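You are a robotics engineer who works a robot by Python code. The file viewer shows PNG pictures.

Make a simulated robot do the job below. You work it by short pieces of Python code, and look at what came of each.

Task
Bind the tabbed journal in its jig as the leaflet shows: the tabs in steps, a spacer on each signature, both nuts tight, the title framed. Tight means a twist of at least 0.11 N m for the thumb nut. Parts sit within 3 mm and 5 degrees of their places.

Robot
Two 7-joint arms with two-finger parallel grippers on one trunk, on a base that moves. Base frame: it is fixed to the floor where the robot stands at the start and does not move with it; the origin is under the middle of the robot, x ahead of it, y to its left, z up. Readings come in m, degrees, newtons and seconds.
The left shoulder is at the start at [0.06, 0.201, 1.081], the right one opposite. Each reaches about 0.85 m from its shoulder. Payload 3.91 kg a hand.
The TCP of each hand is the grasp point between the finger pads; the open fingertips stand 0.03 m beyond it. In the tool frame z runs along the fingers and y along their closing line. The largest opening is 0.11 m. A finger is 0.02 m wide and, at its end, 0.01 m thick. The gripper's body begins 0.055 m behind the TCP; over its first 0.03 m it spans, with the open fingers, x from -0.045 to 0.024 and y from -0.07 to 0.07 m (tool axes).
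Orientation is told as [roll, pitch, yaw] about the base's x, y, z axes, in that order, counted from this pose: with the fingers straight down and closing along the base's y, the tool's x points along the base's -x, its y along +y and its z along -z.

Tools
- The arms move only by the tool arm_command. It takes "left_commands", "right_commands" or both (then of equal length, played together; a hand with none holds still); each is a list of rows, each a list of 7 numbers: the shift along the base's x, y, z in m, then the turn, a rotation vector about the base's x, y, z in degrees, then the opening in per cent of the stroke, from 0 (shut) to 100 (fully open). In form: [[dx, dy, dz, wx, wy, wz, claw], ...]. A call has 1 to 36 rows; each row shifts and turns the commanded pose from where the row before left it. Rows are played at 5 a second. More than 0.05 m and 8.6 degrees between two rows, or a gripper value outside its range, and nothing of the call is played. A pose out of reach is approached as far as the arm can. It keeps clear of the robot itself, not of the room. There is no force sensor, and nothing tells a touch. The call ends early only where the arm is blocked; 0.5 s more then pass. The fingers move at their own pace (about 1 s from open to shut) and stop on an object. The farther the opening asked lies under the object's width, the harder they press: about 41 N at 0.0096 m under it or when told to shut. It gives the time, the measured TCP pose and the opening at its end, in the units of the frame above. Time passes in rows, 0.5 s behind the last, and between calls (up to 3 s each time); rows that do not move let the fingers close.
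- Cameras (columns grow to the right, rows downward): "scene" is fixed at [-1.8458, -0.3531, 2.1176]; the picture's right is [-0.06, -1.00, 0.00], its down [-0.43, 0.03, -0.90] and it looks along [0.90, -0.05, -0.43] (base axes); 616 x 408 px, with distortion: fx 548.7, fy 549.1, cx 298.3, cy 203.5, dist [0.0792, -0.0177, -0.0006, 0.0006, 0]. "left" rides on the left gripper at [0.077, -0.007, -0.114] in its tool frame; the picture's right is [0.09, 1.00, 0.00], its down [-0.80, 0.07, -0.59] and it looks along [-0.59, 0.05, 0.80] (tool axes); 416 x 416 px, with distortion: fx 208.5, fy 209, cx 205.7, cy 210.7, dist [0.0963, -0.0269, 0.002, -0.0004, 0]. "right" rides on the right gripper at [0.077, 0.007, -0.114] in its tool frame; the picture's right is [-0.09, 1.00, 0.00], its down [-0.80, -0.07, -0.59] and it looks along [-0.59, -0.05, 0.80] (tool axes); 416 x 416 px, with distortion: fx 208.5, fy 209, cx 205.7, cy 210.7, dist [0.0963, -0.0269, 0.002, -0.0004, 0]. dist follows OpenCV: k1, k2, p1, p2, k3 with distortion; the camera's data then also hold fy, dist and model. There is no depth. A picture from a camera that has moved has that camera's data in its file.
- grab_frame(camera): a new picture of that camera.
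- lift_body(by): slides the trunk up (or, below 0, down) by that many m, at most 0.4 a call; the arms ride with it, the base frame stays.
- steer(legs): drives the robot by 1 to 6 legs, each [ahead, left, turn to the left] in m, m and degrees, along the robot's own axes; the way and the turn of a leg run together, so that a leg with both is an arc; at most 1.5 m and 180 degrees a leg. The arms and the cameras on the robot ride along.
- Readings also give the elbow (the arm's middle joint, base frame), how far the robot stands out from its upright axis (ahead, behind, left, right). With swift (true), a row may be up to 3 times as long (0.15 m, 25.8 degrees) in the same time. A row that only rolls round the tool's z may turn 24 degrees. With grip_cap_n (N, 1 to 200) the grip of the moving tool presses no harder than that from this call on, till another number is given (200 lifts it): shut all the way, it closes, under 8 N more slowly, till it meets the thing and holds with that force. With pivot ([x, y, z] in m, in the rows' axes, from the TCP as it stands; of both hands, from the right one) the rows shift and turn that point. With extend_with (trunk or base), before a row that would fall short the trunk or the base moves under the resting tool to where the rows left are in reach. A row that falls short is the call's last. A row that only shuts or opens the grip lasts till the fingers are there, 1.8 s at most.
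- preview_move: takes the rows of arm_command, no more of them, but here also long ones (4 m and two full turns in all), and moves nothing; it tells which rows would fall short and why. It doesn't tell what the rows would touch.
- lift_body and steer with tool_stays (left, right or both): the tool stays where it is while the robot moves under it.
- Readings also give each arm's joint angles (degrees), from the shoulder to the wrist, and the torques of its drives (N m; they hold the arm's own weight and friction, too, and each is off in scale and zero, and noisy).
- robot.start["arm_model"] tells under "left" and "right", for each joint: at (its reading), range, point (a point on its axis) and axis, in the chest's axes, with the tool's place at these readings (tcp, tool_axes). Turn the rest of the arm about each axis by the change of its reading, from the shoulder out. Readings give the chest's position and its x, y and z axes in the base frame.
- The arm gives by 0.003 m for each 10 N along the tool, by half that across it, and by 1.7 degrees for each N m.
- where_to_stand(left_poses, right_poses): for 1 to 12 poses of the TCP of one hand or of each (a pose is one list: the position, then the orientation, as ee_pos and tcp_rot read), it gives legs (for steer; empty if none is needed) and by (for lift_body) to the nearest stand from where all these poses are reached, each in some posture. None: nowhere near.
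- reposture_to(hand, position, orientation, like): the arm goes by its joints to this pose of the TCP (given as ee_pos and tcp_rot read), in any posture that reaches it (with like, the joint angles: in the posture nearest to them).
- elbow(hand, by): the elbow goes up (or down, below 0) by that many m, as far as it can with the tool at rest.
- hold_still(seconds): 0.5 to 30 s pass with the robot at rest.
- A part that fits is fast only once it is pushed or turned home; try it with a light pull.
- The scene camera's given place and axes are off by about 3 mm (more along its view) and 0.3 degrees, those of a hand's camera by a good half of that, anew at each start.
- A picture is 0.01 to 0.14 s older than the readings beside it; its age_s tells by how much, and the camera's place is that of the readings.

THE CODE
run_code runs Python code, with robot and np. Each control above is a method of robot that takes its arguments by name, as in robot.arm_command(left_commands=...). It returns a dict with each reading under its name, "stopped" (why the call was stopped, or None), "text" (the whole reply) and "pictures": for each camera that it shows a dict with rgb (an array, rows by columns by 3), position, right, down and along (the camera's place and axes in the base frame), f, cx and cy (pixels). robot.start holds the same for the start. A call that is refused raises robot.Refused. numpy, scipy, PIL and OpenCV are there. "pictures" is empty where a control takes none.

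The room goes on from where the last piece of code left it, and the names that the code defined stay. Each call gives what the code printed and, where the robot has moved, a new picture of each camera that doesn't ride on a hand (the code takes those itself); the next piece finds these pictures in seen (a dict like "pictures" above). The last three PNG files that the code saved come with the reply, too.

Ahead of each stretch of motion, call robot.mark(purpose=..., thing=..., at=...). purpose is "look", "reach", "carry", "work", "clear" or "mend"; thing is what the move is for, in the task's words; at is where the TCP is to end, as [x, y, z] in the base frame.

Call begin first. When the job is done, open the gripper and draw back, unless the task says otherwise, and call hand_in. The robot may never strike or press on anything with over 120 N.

Request:
begin()

```text
The code runs in /workdir/runs/start0.
clock: 0.0
left_ee_pos: [0.423, 0.3316, 1.14]
left_tcp_rot: [0.0, 0.0, 0.0]
left_opening: 0.1102
left_joint angles: [1.8, 9.1, -3.7, 88.1, -19.6, 81.3, -2.8]
left_joint torques: [-2.4, -9.42, 2.77, -6.52, -0.01, 0.01, 0.04]
left_elbow: [0.1138, 0.3171, 1.3959]
right_ee_pos: [0.3501, -0.3484, 1.1435]
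right_tcp_rot: [0.0, -0.1, -0.1]
right_opening: 0.1099
right_joint angles: [24.0, -3.2, 14.1, 99.5, -19.2, 80.6, -7.2]
right_joint torques: [-1.78, -7.15, 2.22, -5.94, 0.04, 0.05, 0.08]
right_elbow: [0.0423, -0.3094, 1.4032]
trunk travel left (down, up): [-0.525, 0.065]
robot x, y, heading: [0.0016, 0.0008, 0.2]
stands out: [0.468, 0.287, 0.402, 0.419]
chest position: [0.0022, -0.0005, 1.081]
chest axes: [[1.0, 0.0, -0.0012], [0.0, 1.0, 0.0], [0.0012, 0.0, 1.0]]
at 0 s; pictures: scene
```

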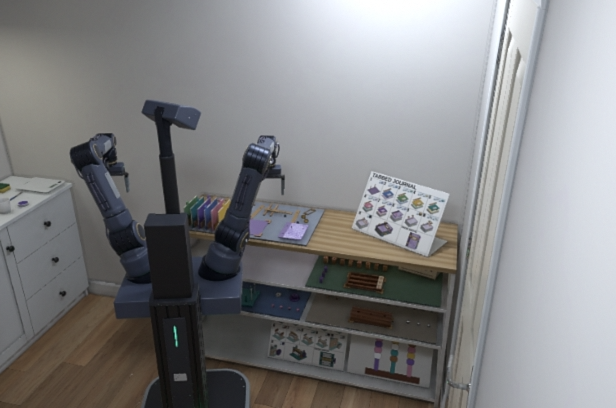

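```python
from PIL import Image
import cv2, json
print({k:v for k,v in robot.start.items() if k not in('pictures','text')})
def grab(c,name=None,sc=2):
    r=robot.grab_frame(camera=c)
    p=r['pictures'][c]
    if name:
        Image.fromarray(p['rgb']).resize((p['rgb'].shape[1]*sc,p['rgb'].shape[0]*sc),Image.LANCZOS).save(name)
    return p
s0=grab('scene')
print({k:v for k,v in s0.items() if k!='rgb'})
Image.fromarray(s0['rgb'][150:290,170:470]).resize((1500,700),Image.LANCZOS).save('s.png')
l0=grab('left','l.png'); r0=grab('right','r.png')
print({k:v for k,v in l0.items() if k!='rgb'})
```

```text
{'stopped': None, 'clock': 0.0, 'left_ee_pos': [0.423, 0.3316, 1.14], 'left_tcp_rot': [0.0, 0.0, 0.0], 'left_opening': 0.1102, 'left_joint angles': [1.8, 9.1, -3.7, 88.1, -19.6, 81.3, -2.8], 'left_joint torques': [-2.4, -9.42, 2.77, -6.52, -0.01, 0.01, 0.04], 'left_elbow': [0.1138, 0.3171, 1.3959], 'right_ee_pos': [0.3501, -0.3484, 1.1435], 'right_tcp_rot': [0.0, -0.1, -0.1], 'right_opening': 0.1099, 'right_joint angles': [24.0, -3.2, 14.1, 99.5, -19.2, 80.6, -7.2], 'right_joint torques': [-1.78, -7.15, 2.22, -5.94, 0.04, 0.05, 0.08], 'right_elbow': [0.0423, -0.3094, 1.4032], 'trunk travel left (down, up)': [-0.525, 0.065], 'robot x, y, heading': [0.0016, 0.0008, 0.2], 'stands out': [0.468, 0.287, 0.402, 0.419], 'chest position': [0.0022, -0.0005, 1.081], 'chest axes': [[1.0, 0.0, -0.0012], [0.0, 1.0, 0.0], [0.0012, 0.0, 1.0]], 'arm_model': {'left': {'at': [1.83, 9.15, -3.72, 88.05, -19.6, 81.35, -2.77], 'range': [[-129.0, 129.0], [-84.0, 118.0], [-147.0, 147.0], [2.0, 152.0], [-164.0, 164.0], [-115.0, 115.0], [-172.0, 172.0]], 'point': [[0.0589, 0.1462, -0.1509], [0.0587, 0.2014, 0.0003], [0.0747, 0.2362, 0.0942], [0.112, 0.3175, 0.3132], [0.2106, 0.3222, 0.2983], [0.4202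, 0.3324, 0.2667], [0.4203, 0.3324, 0.1967]], 'axis': [[-0.0011, 0.3429, 0.9394], [-0.0314, 0.9389, -0.3428], [-0.1578, -0.3433, -0.9259], [-0.0955, 0.9385, -0.3317], [-0.9877, -0.0477, 0.1493], [-0.0483, 0.9988, -0.0001], [-0.0011, 0.0, 1.0]], 'slides': [False, False, False, False, False, False, False], 'tcp': [0.4204, 0.3324, 0.0617], 'tool_axes': [[-1.0, 0.0, -0.0011], [0.0, 1.0, 0.0], [0.0011, 0.0, -1.0]]}, 'right': {'at': [24.05, -3.21, 14.15, 99.48, -19.19, 80.57, -7.16], 'range': [[-129.0, 129.0], [-84.0, 118.0], [-147.0, 147.0], [2.0, 152.0], [-164.0, 164.0], [-115.0, 115.0], [-172.0, 172.0]], 'point': [[0.0589, -0.1462, -0.1509], [0.0587, -0.2014, 0.0003], [0.0534, -0.2339, 0.0962], [0.0411, -0.3099, 0.3199], [0.1388, -0.3222, 0.3037], [0.3465, -0.3486, 0.2693], [0.3466, -0.3486, 0.1993]], 'axis': [[0.0011, 0.3429, -0.9394], [0.4071, 0.8579, 0.3136], [-0.0522, -0.3209, 0.9457], [0.1719, 0.9299, 0.3251], [0.9789, -0.1242, -0.1623], [0.126, 0.992, 0.0008], [0.0017, 0.0005, -1.0]], 'slides': [False, False, False, False, False, False, False], 'tcp': [0.3468, -0.3485, 0.0643], 'tool_axes': [[-1.0, 0.0014, -0.0017], [0.0014, 1.0, 0.0005], [0.0017, 0.0005, -1.0]]}}}
{'position': array([-1.8458, -0.3531,  2.1176]), 'right': array([-0.0592, -0.9982,  0.    ]), 'down': array([-0.4299,  0.0255, -0.9025]), 'along': array([ 0.9009, -0.0534, -0.4307]), 'f': 548.7, 'cx': 298.3, 'cy': 203.5, 'fy': 549.1, 'dist': array([ 0.0792, -0.0177, -0.0006,  0.0006,  0.    ]), 'model': 'radial', 'age_s': 0.091}
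{'position': array([0.3465, 0.3261, 1.2559]), 'right': array([-0.0893,  0.996 ,  0.0011]), 'down': array([0.8019, 0.0713, 0.5932]), 'along': array([ 0.5907,  0.0538, -0.805 ]), 'f': 208.5, 'cx': 205.7, 'cy': 210.7, 'fy': 209.0, 'dist': array([ 0.0963, -0.0269,  0.002 , -0.0004,  0.    ]), 'model': 'radial', 'age_s': 0.046}
at 0 s; pictures: s.png, l.png, r.png
```

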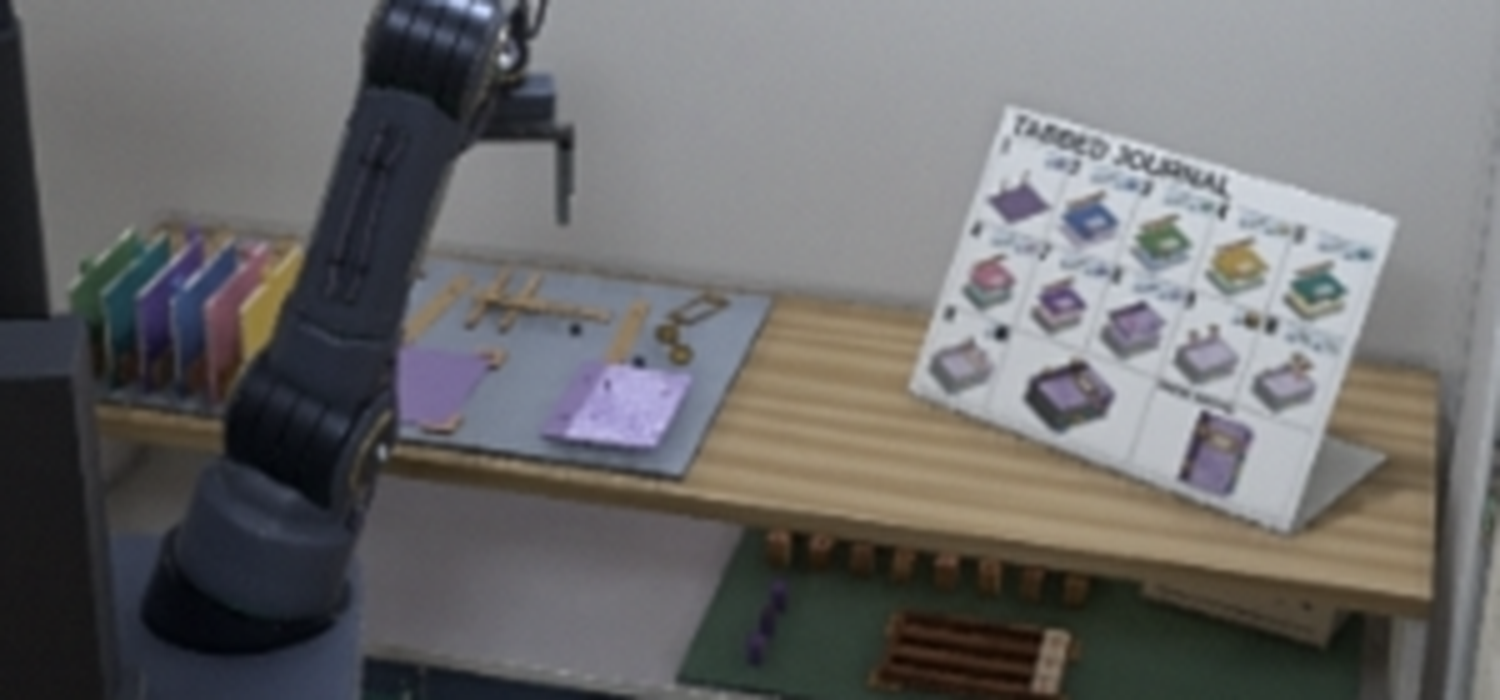

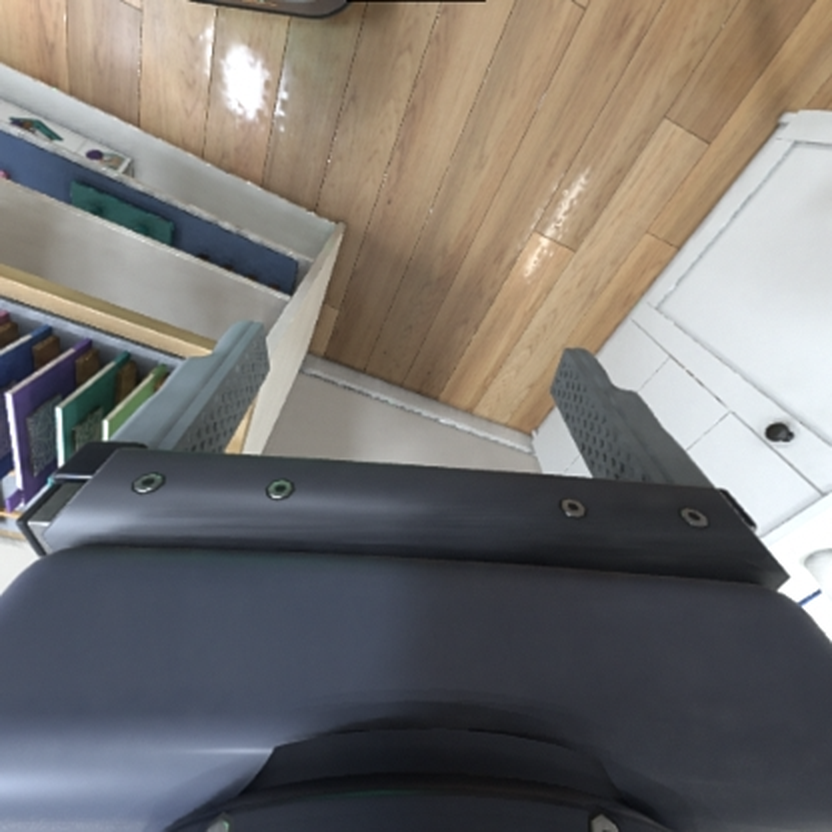

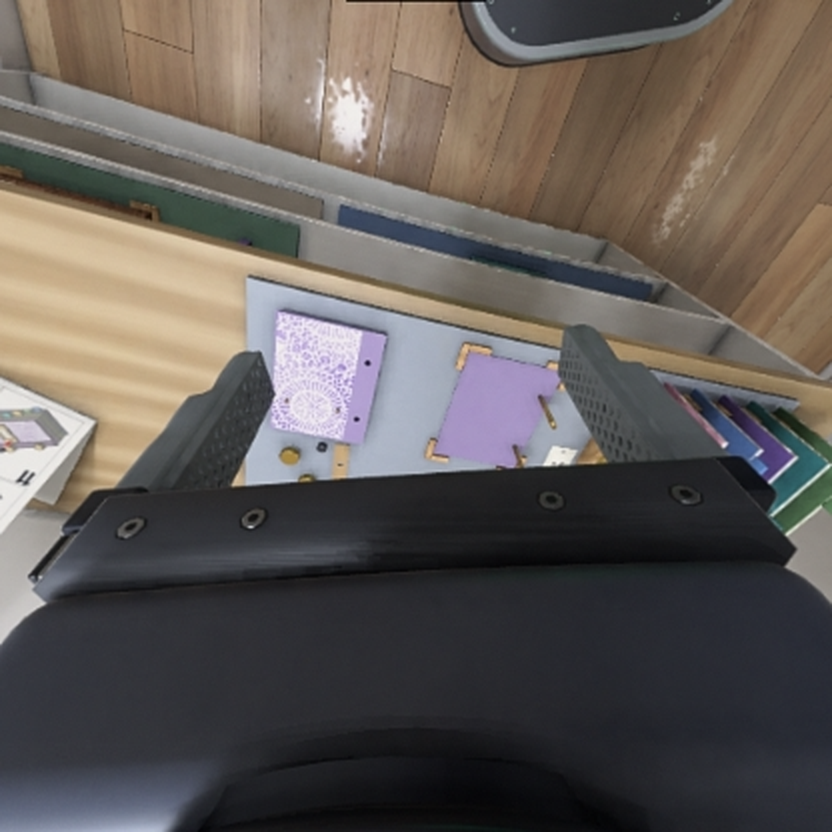

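```python
from scipy.spatial.transform import Rotation as Rot
def KD(p):
    return np.array([[p['f'],0,p['cx']],[0,p.get('fy',p['f']),p['cy']],[0,0,1.]]),np.array(p['dist'],float)
def Rcam(p):
    M=np.array([p['right'],p['down'],p['along']],float)
    u,s,vt=np.linalg.svd(M); return u@vt
def ray(p,u,v):
    K,D=KD(p)
    x=cv2.undistortPointsIter(np.array([[[u,v]]],float),K,D,None,None,(3,50,1e-9))[0,0]
    d=Rcam(p).T@np.array([x[0],x[1],1.]); return np.array(p['position'],float),d/np.linalg.norm(d)
def hit(p,u,v,z):
    o,d=ray(p,u,v); return o+d*(z-o[2])/d[2]
def proj(p,P):
    K,D=KD(p); P=np.asarray(P,float).reshape(-1,3)
    c=(P-np.array(p['position']))@Rcam(p).T
    return cv2.projectPoints(c,np.zeros(3),np.zeros(3),K,D)[0].reshape(-1,2)
def tri(obs):
    A=np.zeros((3,3));b=np.zeros(3)
    for p,u,v in obs:
        o,d=ray(p,u,v); M=np.eye(3)-np.outer(d,d); A+=M;b+=M@o
    X=np.linalg.solve(A,b)
    return X,[np.round(proj(p,X)[0]-[u,v],2) for p,u,v in obs]
def crop(p,x0,y0,x1,y1,sc,name,grid=10):
    from PIL import ImageDraw
    im=Image.fromarray(p['rgb'][y0:y1,x0:x1]).resize(((x1-x0)*sc,(y1-y0)*sc),Image.BICUBIC)
    if grid:
        d=ImageDraw.Draw(im)
        for x in range((x0//grid+1)*grid,x1,grid):
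            X=(x-x0+.5)*sc; d.line([(X,0),(X,8)],fill=(255,0,0)); d.text((X+2,8),str(x),fill=(255,0,0))
        for y in range((y0//grid+1)*grid,y1,grid):
            Y=(y-y0+.5)*sc; d.line([(0,Y),(8,Y)],fill=(255,0,0)); d.text((10,Y-5),str(y),fill=(255,0,0))
    im.save(name)
np.set_printoptions(precision=4,suppress=True,linewidth=150)
crop(r0,100,120,416,280,4,'a.png')
crop(s0,170,180,340,260,8,'b.png')
crop(s0,340,160,470,280,8,'c.png')
print(tri([(s0,306.8,245.2),(r0,123.2,138)]))
print(tri([(s0,301.2,239.2),(r0,139.5,154.5)]))
```

```text
(array([ 0.3945, -0.5226,  0.8263]), [array([-0.72,  0.38]), array([-1.84,  0.71])])
(array([ 0.4249, -0.4966,  0.8417]), [array([-1.04,  0.51]), array([-2.58,  0.98])])
at 0 s; pictures: a.png, b.png, c.png
```

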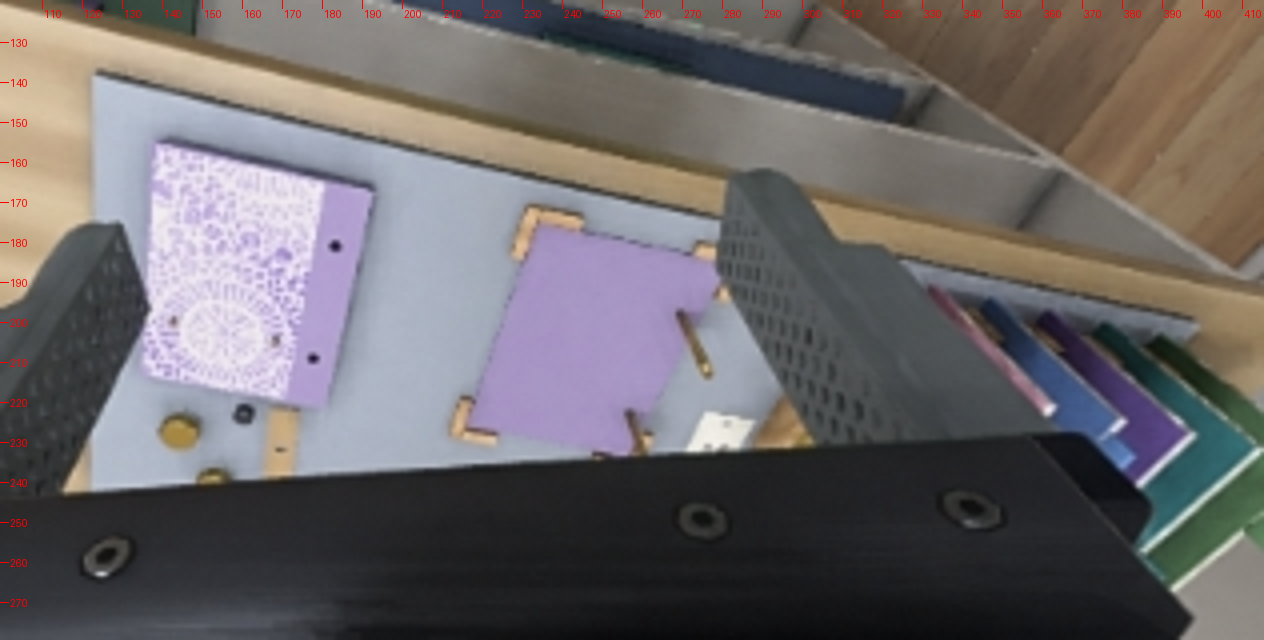

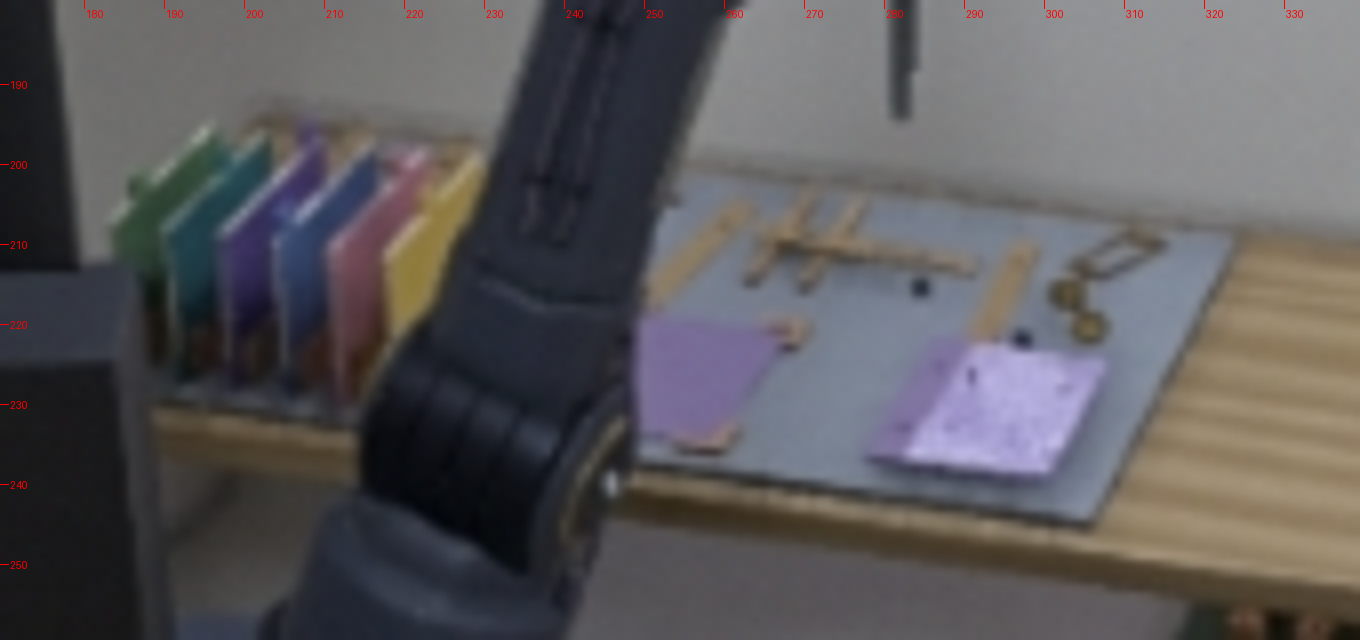

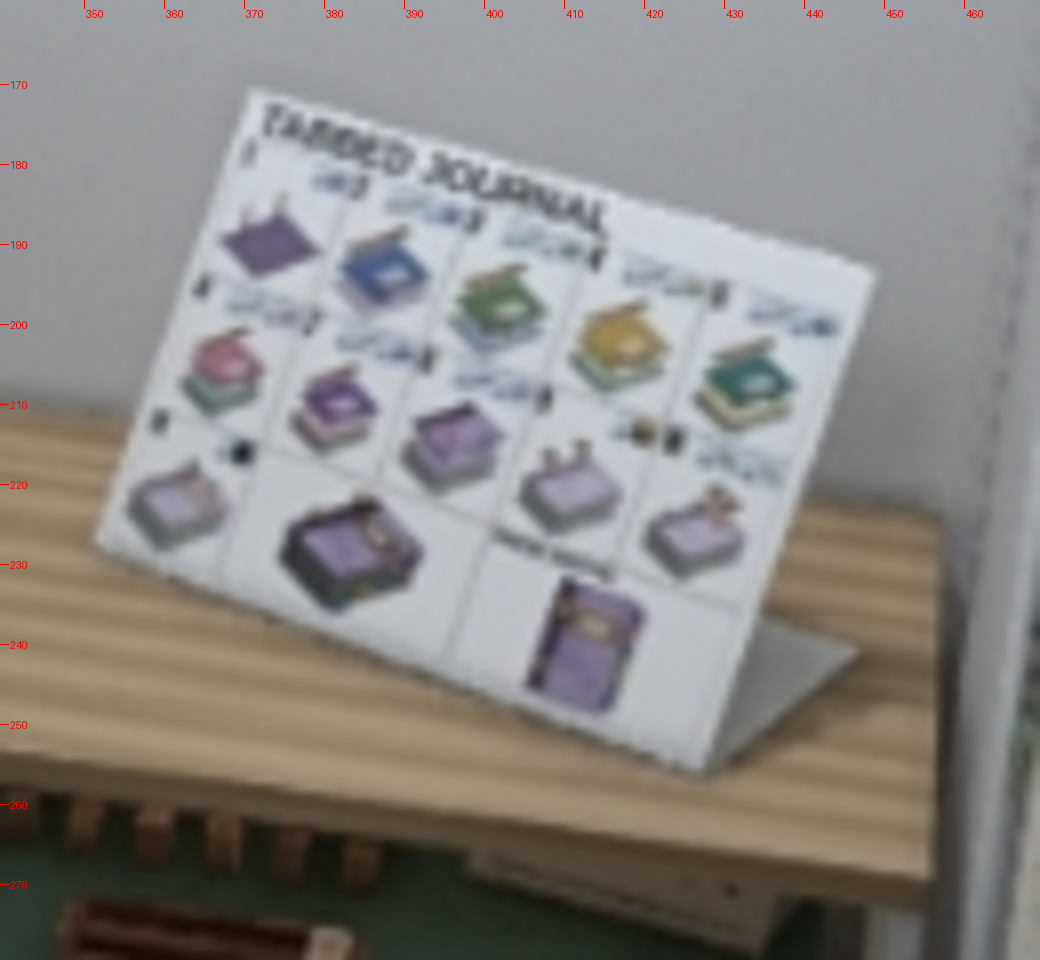

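```python
z=0.826
for n,(u,v) in dict(matFR=(306.3,244.8),matBR=(324,208),leafBL=(351,227),leafBR=(427.5,256),shelfFR=(455.5,269),shelfBR=(457,224),shelfF=(190,231),shelfBL=(201,193),stand=(446.5,241)).items():
    print(n,hit(s0,u,v,z))
for n,(u,v) in dict(matFR=(123.2,137.5),matFL=(398,199),jigFR=(233.5,175.5),jigBR=(216.5,226.5),post1=(269,198),post2=(257,222)).items():
    print(n,hit(r0,u,v,z))
print(proj(r0,[[0.4,-0.7,.826]]))
for zz in (1.0,1.05,1.1): print(hit(s0,370.5,170.5,zz),hit(s0,449,193,zz))
```

```text
matFR [ 0.4023 -0.5242  0.826 ]
matBR [ 0.7918 -0.6478  0.826 ]
leafBL [ 0.5676 -0.7607  0.826 ]
leafBR [ 0.2699 -1.0652  0.826 ]
shelfFR [ 0.156 -1.156  0.826]
shelfBR [ 0.5692 -1.2969  0.826 ]
shelfF [0.5733 0.0387 0.826 ]
shelfBL [1.0267 0.0303 0.826 ]
stand [ 0.401  -1.1921  0.826 ]
matFR [ 0.3925 -0.5183  0.826 ]
matFL [0.5949 0.0794 0.826 ]
jigFR [ 0.4954 -0.2988  0.826 ]
jigBR [ 0.644  -0.3463  0.826 ]
post1 [ 0.5643 -0.2138  0.826 ]
post2 [ 0.6378 -0.2385  0.826 ]
[[ 33.3589 147.5649]]
[ 0.8815 -0.9053  1.    ] [ 0.5671 -1.235   1.    ]
[ 0.7595 -0.8806  1.05  ] [ 0.4592 -1.1955  1.05  ]
[ 0.6375 -0.8558  1.1   ] [ 0.3512 -1.1561  1.1   ]
at 0 s; pictures: none, as the robot has not moved
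```

```python
crop(r0,200,0,416,60,5,'a.png')
crop(l0,0,110,160,290,6,'b.png')
for zz in (0.1,0.2,0.3):
    print([hit(r0,u,v,zz) for u,v in ((255,33),(240,25),(320,22),(365,3))])
th=np.radians(-18.7); n=np.array([np.cos(th),np.sin(th),0]); t=np.array([-np.sin(th),np.cos(th),0])
def nt(P): return np.array([P@n,P@t,P[2]])
for nm,(u,v) in dict(frame=(309,211),nut1=(303,216),nut2=(305.5,220),blk1=(284.5,215.3),blk2=(297.3,221.7),sp1=(295,216),sp2=(257,211),heap=(271,210),covFR=(301,239),covFL=(278,237),covBR=(307.5,224.5)).items():
    print(nm,nt(hit(s0,u,v,0.83)))
print(robot.where_to_stand(right_poses=[list(hit(s0,309,211,0.84))+[0,0,-19],list(hit(s0,271,210,0.84))+[0,0,-19]]))
```

```text
[array([ 0.2391, -0.1346,  0.1   ]), array([ 0.2093, -0.1961,  0.1   ]), array([0.2349, 0.1194, 0.1   ]), array([0.1994, 0.2746, 0.1   ])]
[array([ 0.242 , -0.1526,  0.2   ]), array([ 0.2147, -0.2088,  0.2   ]), array([0.2382, 0.0794, 0.2   ]), array([0.2058, 0.2212, 0.2   ])]
[array([ 0.2449, -0.1706,  0.3   ]), array([ 0.2202, -0.2215,  0.3   ]), array([0.2414, 0.0394, 0.3   ]), array([0.2121, 0.1678, 0.3   ])]
frame [ 0.8934 -0.293   0.83  ]
nut1 [ 0.8283 -0.2773  0.83  ]
nut2 [ 0.7878 -0.3014  0.83  ]
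blk1 [ 0.8106 -0.1822  0.83  ]
blk2 [ 0.7585 -0.2658  0.83  ]
sp1 [ 0.8173 -0.2372  0.83  ]
sp2 [ 0.8207 -0.0273  0.83  ]
heap [ 0.8517 -0.0951  0.83  ]
covFR [ 0.5896 -0.3308  0.83  ]
covFL [ 0.5793 -0.2185  0.83  ]
covBR [ 0.7425 -0.3236  0.83  ]
{'stopped': None, 'text': 'legs: [[0.15, -0.15, 0.0], [0.0, 0.0, 15.0]]\nby: 0.0', 'legs': [[0.15, -0.15, 0.0], [0.0, 0.0, 15.0]], 'by': 0.0, 'pictures': {}}
at 0 s; pictures: scene, a.png, b.png
```

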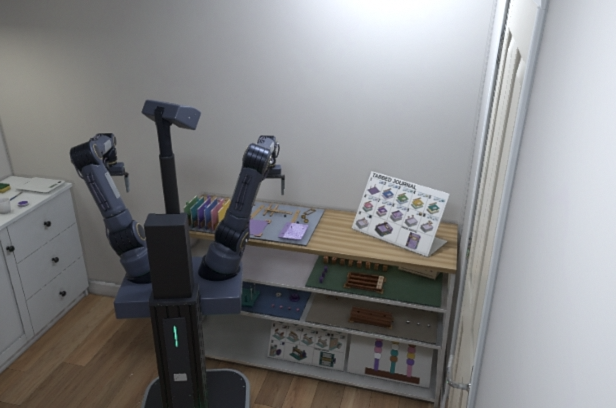

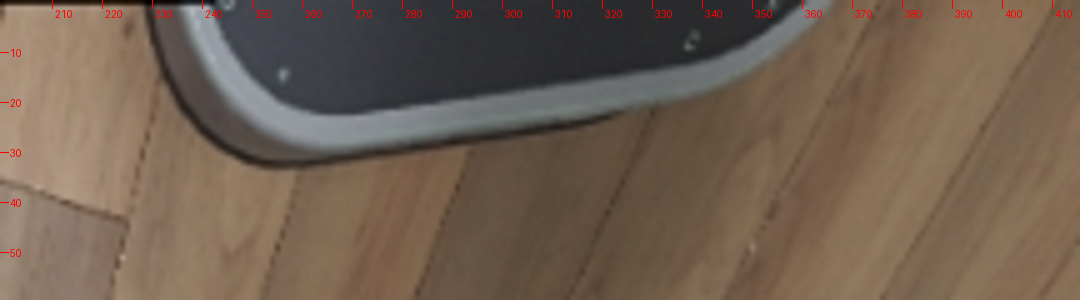

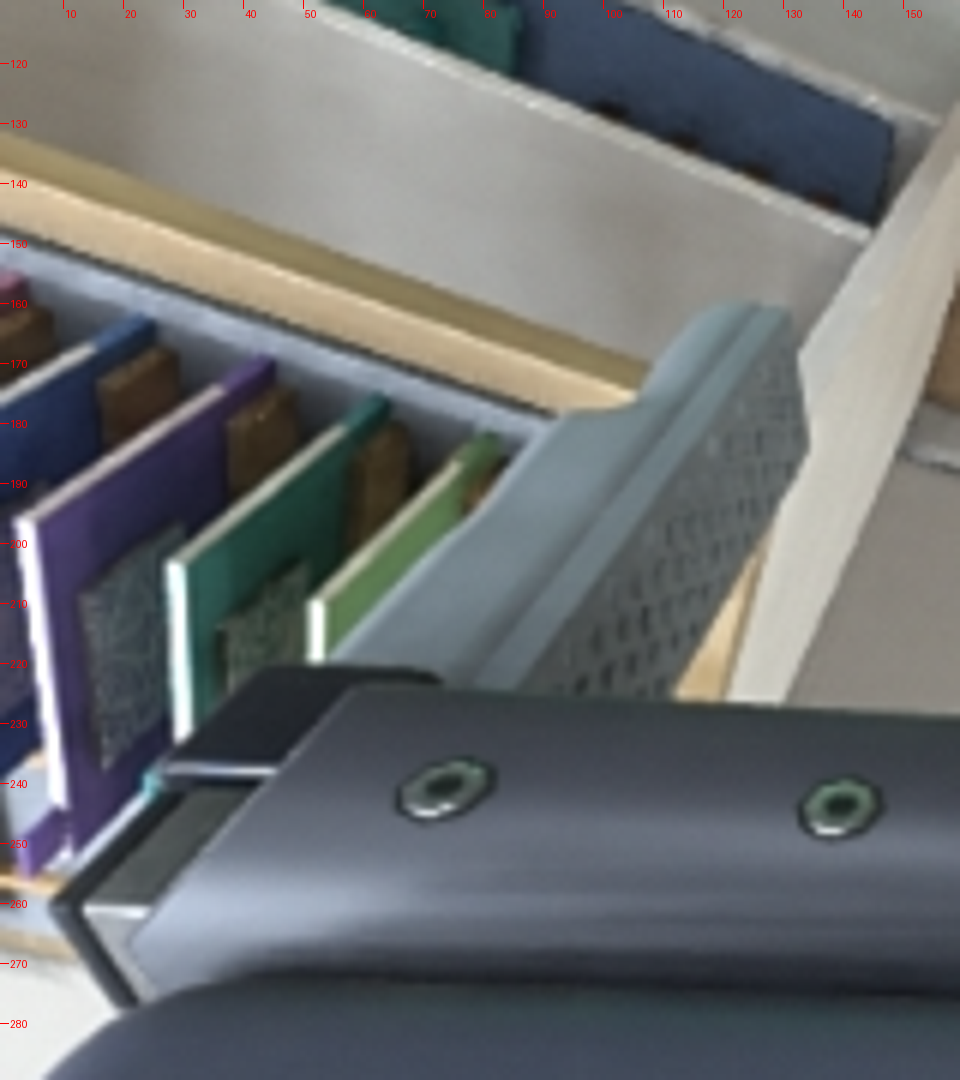

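```python
from scipy.spatial.transform import Slerp
R0=np.diag([-1.,1,-1])
def Rrpy(rpy): return Rot.from_euler('xyz',rpy,degrees=True).as_matrix()@R0
def rpy(R): return Rot.from_matrix(R@R0).as_euler('xyz',degrees=True)
CAMT={'left':np.array([0.077,-0.007,-0.114]),'right':np.array([0.077,0.007,-0.114])}
last=dict(robot.start)
cmd={h:[np.array(last[h+'_ee_pos']),Rrpy(last[h+'_tcp_rot']),100.] for h in('left','right')}
def meas(h): return np.array(last[h+'_ee_pos']),Rrpy(last[h+'_tcp_rot'])
def show(r=None):
    r=r or last
    print('t',r.get('clock'),'stopped',r.get('stopped'))
    for h in('left','right'):
        if h+'_ee_pos' in r:
            P=np.array(r[h+'_ee_pos']);R=Rrpy(r[h+'_tcp_rot'])
            print(h,P,r[h+'_tcp_rot'],'open',r[h+'_opening'],'err mm',np.round((P-cmd[h][0])*1000,1),'deg',np.round(Rot.from_matrix(R@cmd[h][1].T).as_rotvec(degrees=True),2),'\n   q',r[h+'_joint angles'],'tq',r[h+'_joint torques'])
def path_rows(h,wps,step=0.04,ang=8.0,start=None):
    # wps: list of (pos,R,claw[,nrows]); returns poses list
    P,R,c=start or cmd[h]; out=[]
    for w in wps:
        P2=P if w[0] is None else np.array(w[0],float); R2=R if w[1] is None else w[1]; c2=c if w[2] is None else w[2]
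        rv=Rot.from_matrix(R2@R.T).as_rotvec()
        N=max(1,int(np.ceil(np.linalg.norm(P2-P)/step-1e-6)),int(np.ceil(np.degrees(np.linalg.norm(rv))/ang-1e-6)))
        if len(w)>3: N=max(N,w[3])
        for i in range(1,N+1):
            f=i/N; out.append((P+(P2-P)*f,Rot.from_rotvec(rv*f).as_matrix()@R,c2))
        P,R,c=P2,R2,c2
    return out
def to_rows(h,poses,start=None):
    P,R,c=start or cmd[h]; rows=[]
    for P2,R2,c2 in poses:
        rows.append([float(x) for x in list(P2-P)+list(Rot.from_matrix(R2@R.T).as_rotvec(degrees=True))+[c2]]); P,R=P2,R2
    return rows
def play(left=None,right=None,preview=False,quiet=False,**kw):
    global last
    ps={h:list(p) for h,p in(('left',left),('right',right)) if p}
    N=max(len(p) for p in ps.values())
    for h in ps: ps[h]+= [ps[h][-1]]*(N-len(ps[h]))
    if preview:
        r=robot.preview_move(**{h+'_commands':to_rows(h,ps[h])[:36] for h in ps}); print(r['text']); return r
    for i in range(0,N,36):
        r=robot.arm_command(**{h+'_commands':to_rows(h,ps[h][i:i+36]) for h in ps},**kw)
        for h in ps: cmd[h]=list(ps[h][i:i+36][-1])
        last=r
        if r['stopped']: print('STOPPED',r['text']); break
    if not quiet: show()
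    return r
B=np.array([0.419,-0.913,0.826]); U=np.array([.3575,-.35,.866]); Nn=np.array([-.619,.606,.5])
Rl=Rrpy([0,-44,-44.4]); C=B+0.135*U+0.25*Nn
Pl=C-Rl@CAMT['right']; print(C,Pl)
ps=path_rows('right',[(Pl,Rl,None)],step=0.045)
play(right=ps,preview=True)
```

```text
[ 0.3125 -0.8088  1.0679] [ 0.4038 -0.9079  1.0394]
right hand would fall short: row 13 (row 13: joint 4 at its end (1 is at the shoulder); short by 0.016 m and 2.0 degrees; no clear posture reaches the last pose from here; it does with the base 0.0 m ahead and -0.1 to the left; it does with the tool turned by [-21.0, -21.0, 0.0] degrees about the base axes; with extend_with the robot looks for a place from which the rows are in reach)
at 0 s; pictures: scene
```

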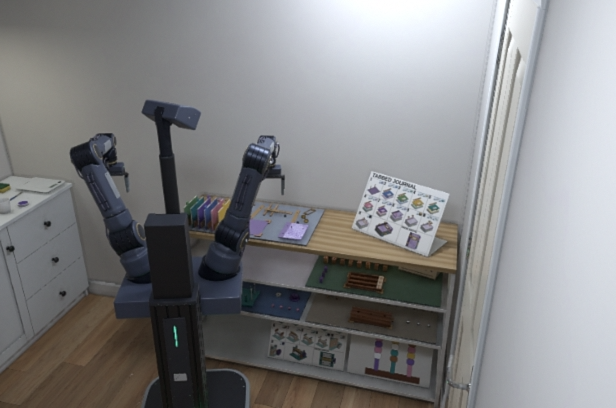

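```python
from scipy.optimize import least_squares
AM=robot.start['arm_model']
def fk_chest(h,q,full=False):
    m=AM[h]; T=np.eye(3); p=np.zeros(3); pts=[];axs=[]
    for i in range(7):
        a=np.array(m['axis'][i]);a=a/np.linalg.norm(a); c=np.array(m['point'][i])
        pts.append(T@c+p); axs.append(T@a)
        Ri=Rot.from_rotvec(a*np.radians(q[i]-m['at'][i])).as_matrix()
        p=p+T@(c-Ri@c); T=T@Ri
    P=T@np.array(m['tcp'])+p; R=T@np.array(m['tool_axes']).T
    return (P,R,pts,axs) if full else (P,R)
def ik(h,P,R,chest,q0,w=0.0005):
    cp,cR=chest
    Pc=cR.T@(P-cp);Rc=cR.T@R
    lo,hi=np.array(AM[h]['range']).T
    def f(q):
        p,r=fk_chest(h,q); return np.r_[(p-Pc)*100,Rot.from_matrix(r@Rc.T).as_rotvec()*20,(q-q0)*w]
    s=least_squares(f,np.clip(q0,lo+3,hi-3),bounds=(lo+2,hi-2))
    return s.x,np.linalg.norm(s.fun[:6])
def W(a,b,z): return a*n+b*t+np.array([0,0,z])
Rz=lambda d:Rot.from_euler('z',d,degrees=True).as_matrix()
def tool(zd,xd):
    zd=np.array(zd,float);zd/=np.linalg.norm(zd);xd=np.array(xd,float);xd=xd-zd*(xd@zd);xd/=np.linalg.norm(xd)
    return np.array([xd,np.cross(zd,xd),zd]).T
up=np.array([0,0,1.])
rng=np.random.default_rng(0)
def ikall(h,P,R,chest,N=8):
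    lo,hi=np.array(AM[h]['range']).T; out=[]
    for k in range(N):
        q0=np.array(AM[h]['at']) if k==0 else lo+(hi-lo)*rng.uniform(.15,.85,7)
        q,e=ik(h,P,R,chest,q0)
        if e<0.1: out.append(q)
    return out
for bn in (0.15,0.22):
    ch=(W(bn,-0.05,1.081),Rz(-18.7))
    print('bn',bn)
    for nm,h,P,R in [('leaf','right',Pl,Rl),('frame','right',W(.89,-.29,.86),tool(-up,-n)),('heap','right',W(.85,-.1,.86),tool(-up,-n)),
        ('place camR','left',W(.56,-.07,.89),tool(n,-t)),('place camL','left',W(.56,-.07,.89),tool(n,t)),('rack camdown','left',W(.56,.2,.91),tool(n,-up)),('rack camup','left',W(.56,.2,.91),tool(n,up)),
        ('side','right',W(.64,-.14,.89),tool(t,-n)),('racktop','right',W(.64,.2,.94),tool(-up,-n))]:
        qs=ikall(h,P,R,ch,5); print(nm,[np.round(q).astype(int).tolist() for q in qs[:3]])
# gripper body size from the picture
cp=dict(l0); Pt,Rt=meas('left')
for u,v in ((61,224),(360,245),(22,268),(394,290),(10,260),(378,262)):
    o,d=ray(l0,u,v); o=Rt.T@(o-Pt); d=Rt.T@d
    print((u,v),o+d*(0.024-o[0])/d[0])
```

```text
bn 0.15
leaf [[57, 33, 18, 66, -10, 27, -23], [17, 43, -59, 66, 70, 43, -66], [70, 38, 43, 66, -38, 31, -5]]
frame []
heap []
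place camR [[-37, 86, 5, 120, 41, -113, 82], [-37, 86, 5, 120, 41, -113, 82]]
place camL [[-43, 86, 1, 120, -134, 109, 87], [-70, 90, -19, 120, 63, -84, -76], [-85, 96, -29, 120, 70, -68, -69]]
rack camdown [[57, 69, 19, 139, -47, -95, -51], [104, 106, 54, 139, -47, -44, -97], [50, 67, 13, 139, -45, -100, -46]]
rack camup [[43, 66, 7, 139, 138, 104, -41], [61, 70, 22, 139, -48, -92, 126], [81, 82, 39, 139, 127, 72, -70]]
side [[46, 77, 40, 85, 26, 60, -42], [13, 68, -10, 85, -109, -87, 114], [18, 68, -3, 85, -114, -83, 115]]
racktop [[-44, 84, 9, 30, -23, 81, 52], [-58, 91, -57, 30, 44, 84, 35], [-32, 95, 72, 30, 94, -95, -118]]
bn 0.22
leaf [[70, 26, 25, 78, -1, 24, -34], [79, 29, 39, 78, 162, -25, 158], [14, 39, -67, 78, -101, -47, 100]]
frame [[6, 72, 6, 39, -28, 70, 6], [-2, 72, -18, 39, -3, 68, -3], [-15, 88, -82, 39, -116, -79, 158]]
heap [[-11, 73, 6, 49, -28, 65, 26], [-34, 85, -61, 49, 45, 70, -3], [-37, 97, -91, 49, -104, -82, 170]]
place camR [[-81, 92, -12, 125, 76, -85, 108], [-73, 90, -7, 125, -108, 94, -74], [-73, 90, -7, 125, 72, -94, 106]]
place camL [[-54, 90, 5, 125, -119, 113, 97], [-56, 90, 4, 125, 63, -111, -82]]
rack camdown [[89, 80, 25, 146, -68, -77, -69], [59, 73, 4, 146, -62, -106, -56], [52, 73, -1, 146, -59, -113, -52]]
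rack camup [[53, 73, 0, 146, 120, 112, -52], [73, 75, 14, 146, 114, 93, -62], [73, 75, 14, 146, 114, 94, -62]]
side [[54, 75, 41, 100, 24, 54, -48], [47, 70, 32, 100, 36, 58, -56], [9, 66, -18, 100, 74, 90, -79]]
racktop [[-47, 74, 8, 53, -22, 70, 61], [-52, 74, -2, 53, -12, 69, 57], [-46, 75, 13, 53, -26, 71, 63]]
(61, 224) [ 0.024  -0.0511 -0.0581]
(360, 245) [ 0.024   0.0566 -0.0587]
(22, 268) [ 0.024  -0.051  -0.0765]
(394, 290) [ 0.024   0.0553 -0.0769]
(10, 260) [ 0.024  -0.0557 -0.074 ]
(378, 262) [ 0.024   0.0578 -0.0664]
at 0 s; pictures: none, as the robot has not moved
```

```python
robot.mark(purpose='reach',thing='journal parts on the shelf',at=[0.39,-0.555,1.14])
last=robot.steer(legs=[[0.19,-0.082,-18.9]]); print(last['text'])
for h in cmd: cmd[h][:2]=meas(h)
l1=grab('left','l.png'); r1=grab('right','r.png')
```

```text
clock: 2.0
left_ee_pos: [0.6812, 0.0664, 1.1414]
left_tcp_rot: [0.0, 0.2, -18.8]
left_opening: 0.1102
left_joint angles: [1.8, 9.2, -3.7, 88.0, -19.6, 81.4, -2.8]
left_joint torques: [-2.35, -10.12, 2.47, -6.44, -0.05, 0.0, 0.05]
left_elbow: [0.3836, 0.1506, 1.3944]
right_ee_pos: [0.391, -0.5556, 1.1451]
right_tcp_rot: [0.0, 0.2, -19.0]
right_opening: 0.1099
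right_joint angles: [24.0, -3.2, 14.2, 99.4, -19.2, 80.6, -7.1]
right_joint torques: [-1.9, -7.69, 2.17, -5.62, 0.12, 0.11, 0.03]
right_elbow: [0.1125, -0.421, 1.4003]
trunk travel left (down, up): [-0.525, 0.065]
robot x, y, heading: [0.1758, -0.1099, -18.9]
stands out: [0.469, 0.287, 0.402, 0.419]
chest position: [0.1748, -0.1127, 1.0806]
chest axes: [[0.9462, -0.3235, -0.0016], [0.3235, 0.9462, 0.0002], [0.0015, -0.0007, 1.0]]
at 2 s; pictures: scene, l.png, r.png
```

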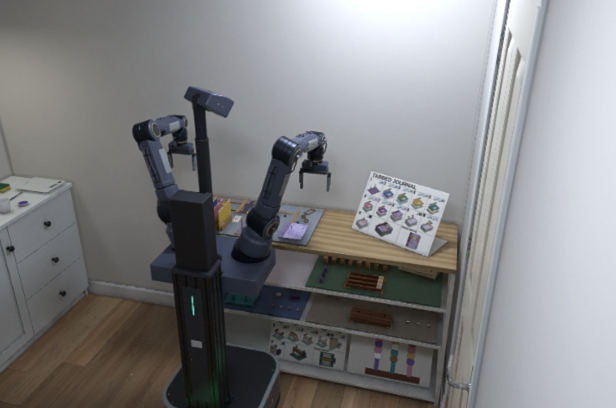

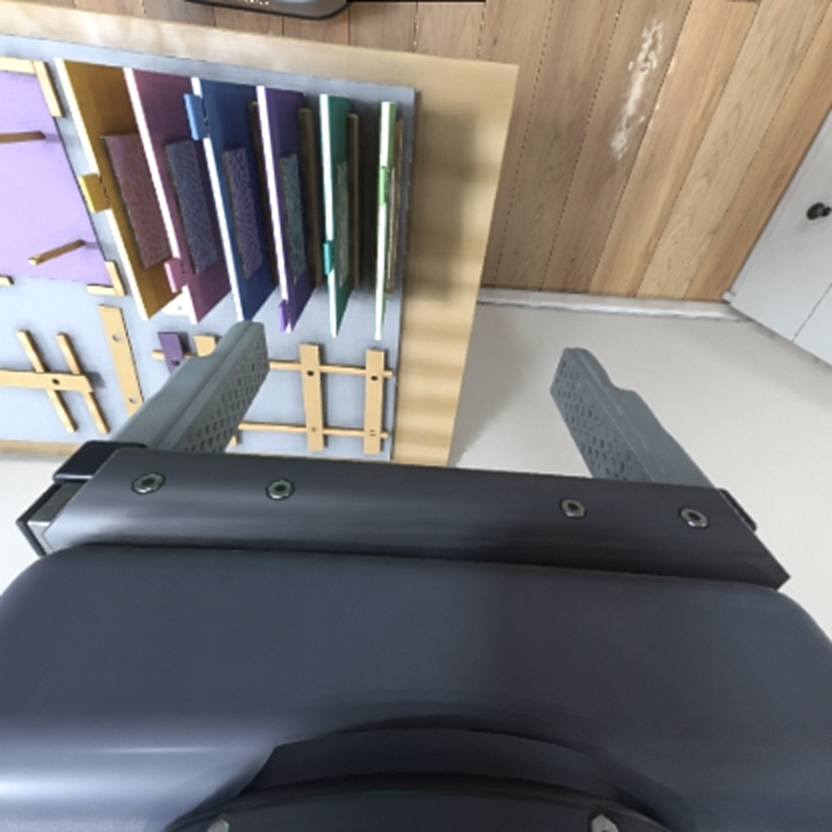

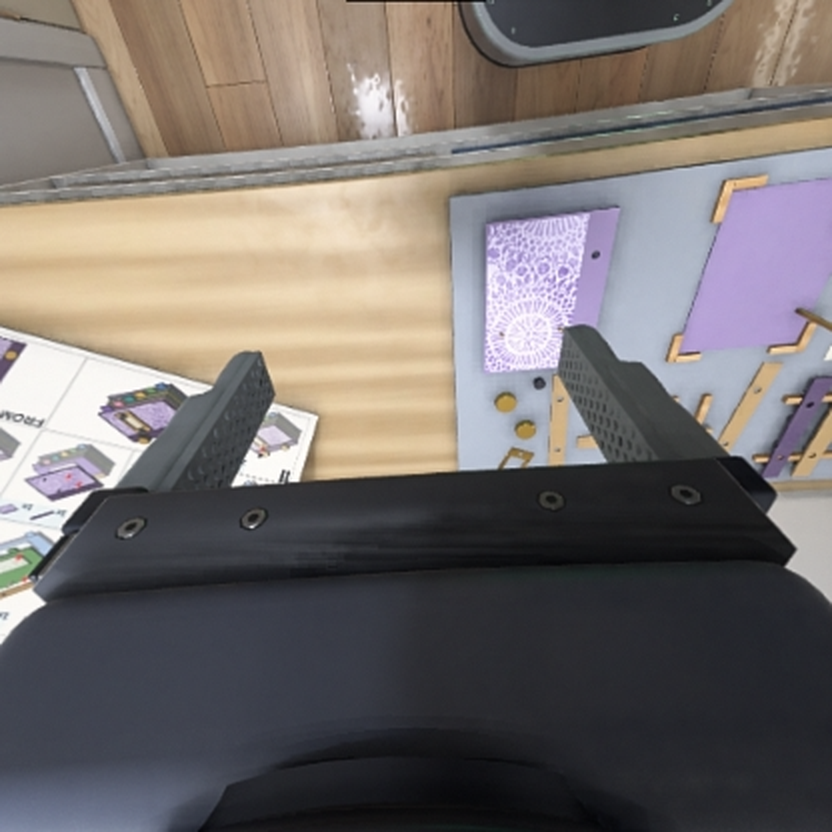

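```python
robot.mark(purpose='look',thing='leaflet',at=Pl.round(3).tolist())
play(right=path_rows('right',[(Pl,Rl,None)],step=0.045))
r2=grab('right')
Image.fromarray(r2['rgb'][:260][::-1,::-1]).resize((416*4,260*4),Image.LANCZOS).save('a.png')
```

```text
t 4.6 stopped None
left [0.6794 0.065  1.1426] [0.0, 0.1, -18.8] open 0.1102 err mm [-1.8 -1.4  1.2] deg [-0.03 -0.09 -0.  ] 
   q [1.8, 9.1, -3.7, 88.1, -19.6, 81.4, -2.8] tq [-2.61, -9.03, 2.59, -6.19, -0.01, 0.03, 0.06]
right [ 0.4041 -0.9068  1.0388] [-0.1, -44.0, -44.4] open 0.1099 err mm [ 0.3  1.1 -0.6] deg [-0.05  0.05 -0.07] 
   q [55.0, 26.0, 6.1, 75.5, 15.0, 24.9, -43.5] tq [-3.01, -16.77, 2.33, -5.87, 0.28, -0.6, 0.08]
at 5 s; pictures: scene, a.png
```

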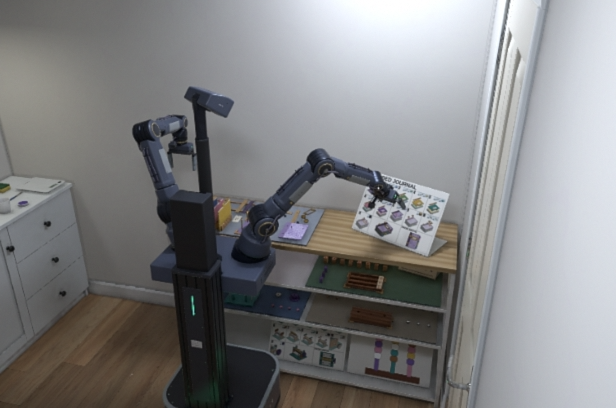

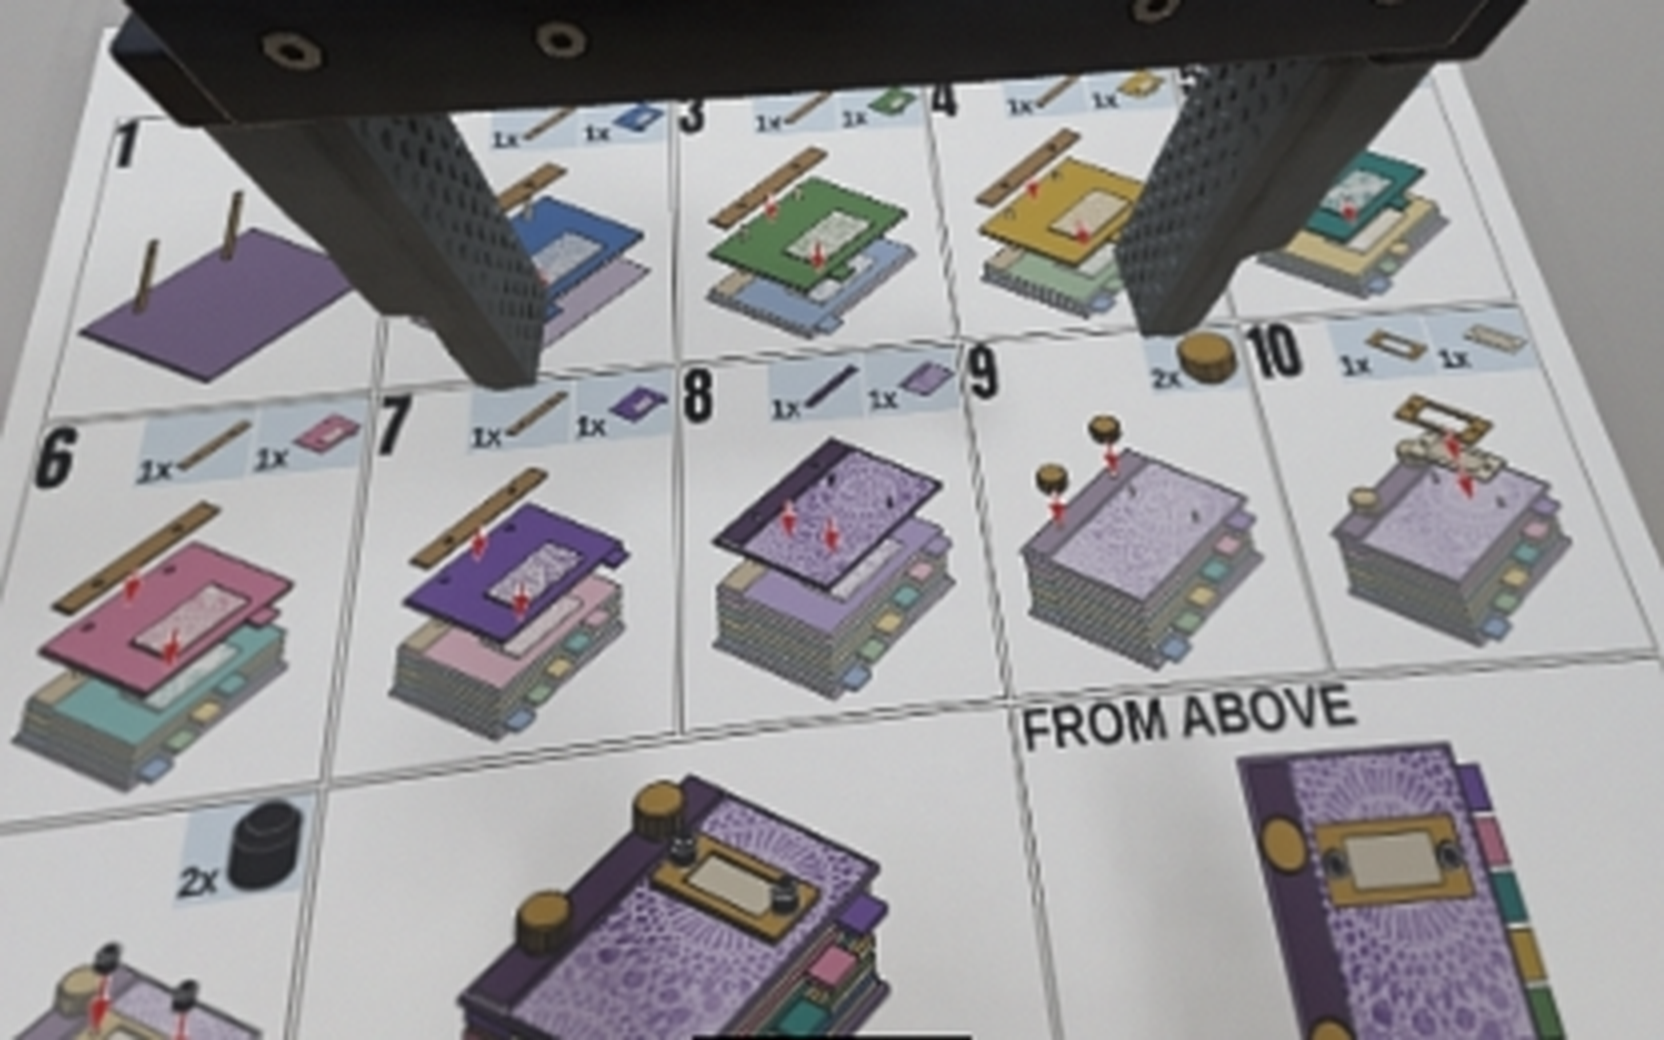

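```python
im=r2['rgb'][:260][::-1,::-1]
Image.fromarray(im[70:180,170:416]).resize((246*6,110*6),Image.BICUBIC).save('a.png')
Image.fromarray(im[170:260,90:416]).resize((326*5,90*5),Image.BICUBIC).save('b.png')
Image.fromarray(l1['rgb'][:240,:240][::-1,::-1]).resize((1200,1200),Image.BICUBIC).save('c.png')
```

```text
at 5 s; pictures: a.png, b.png, c.png
```

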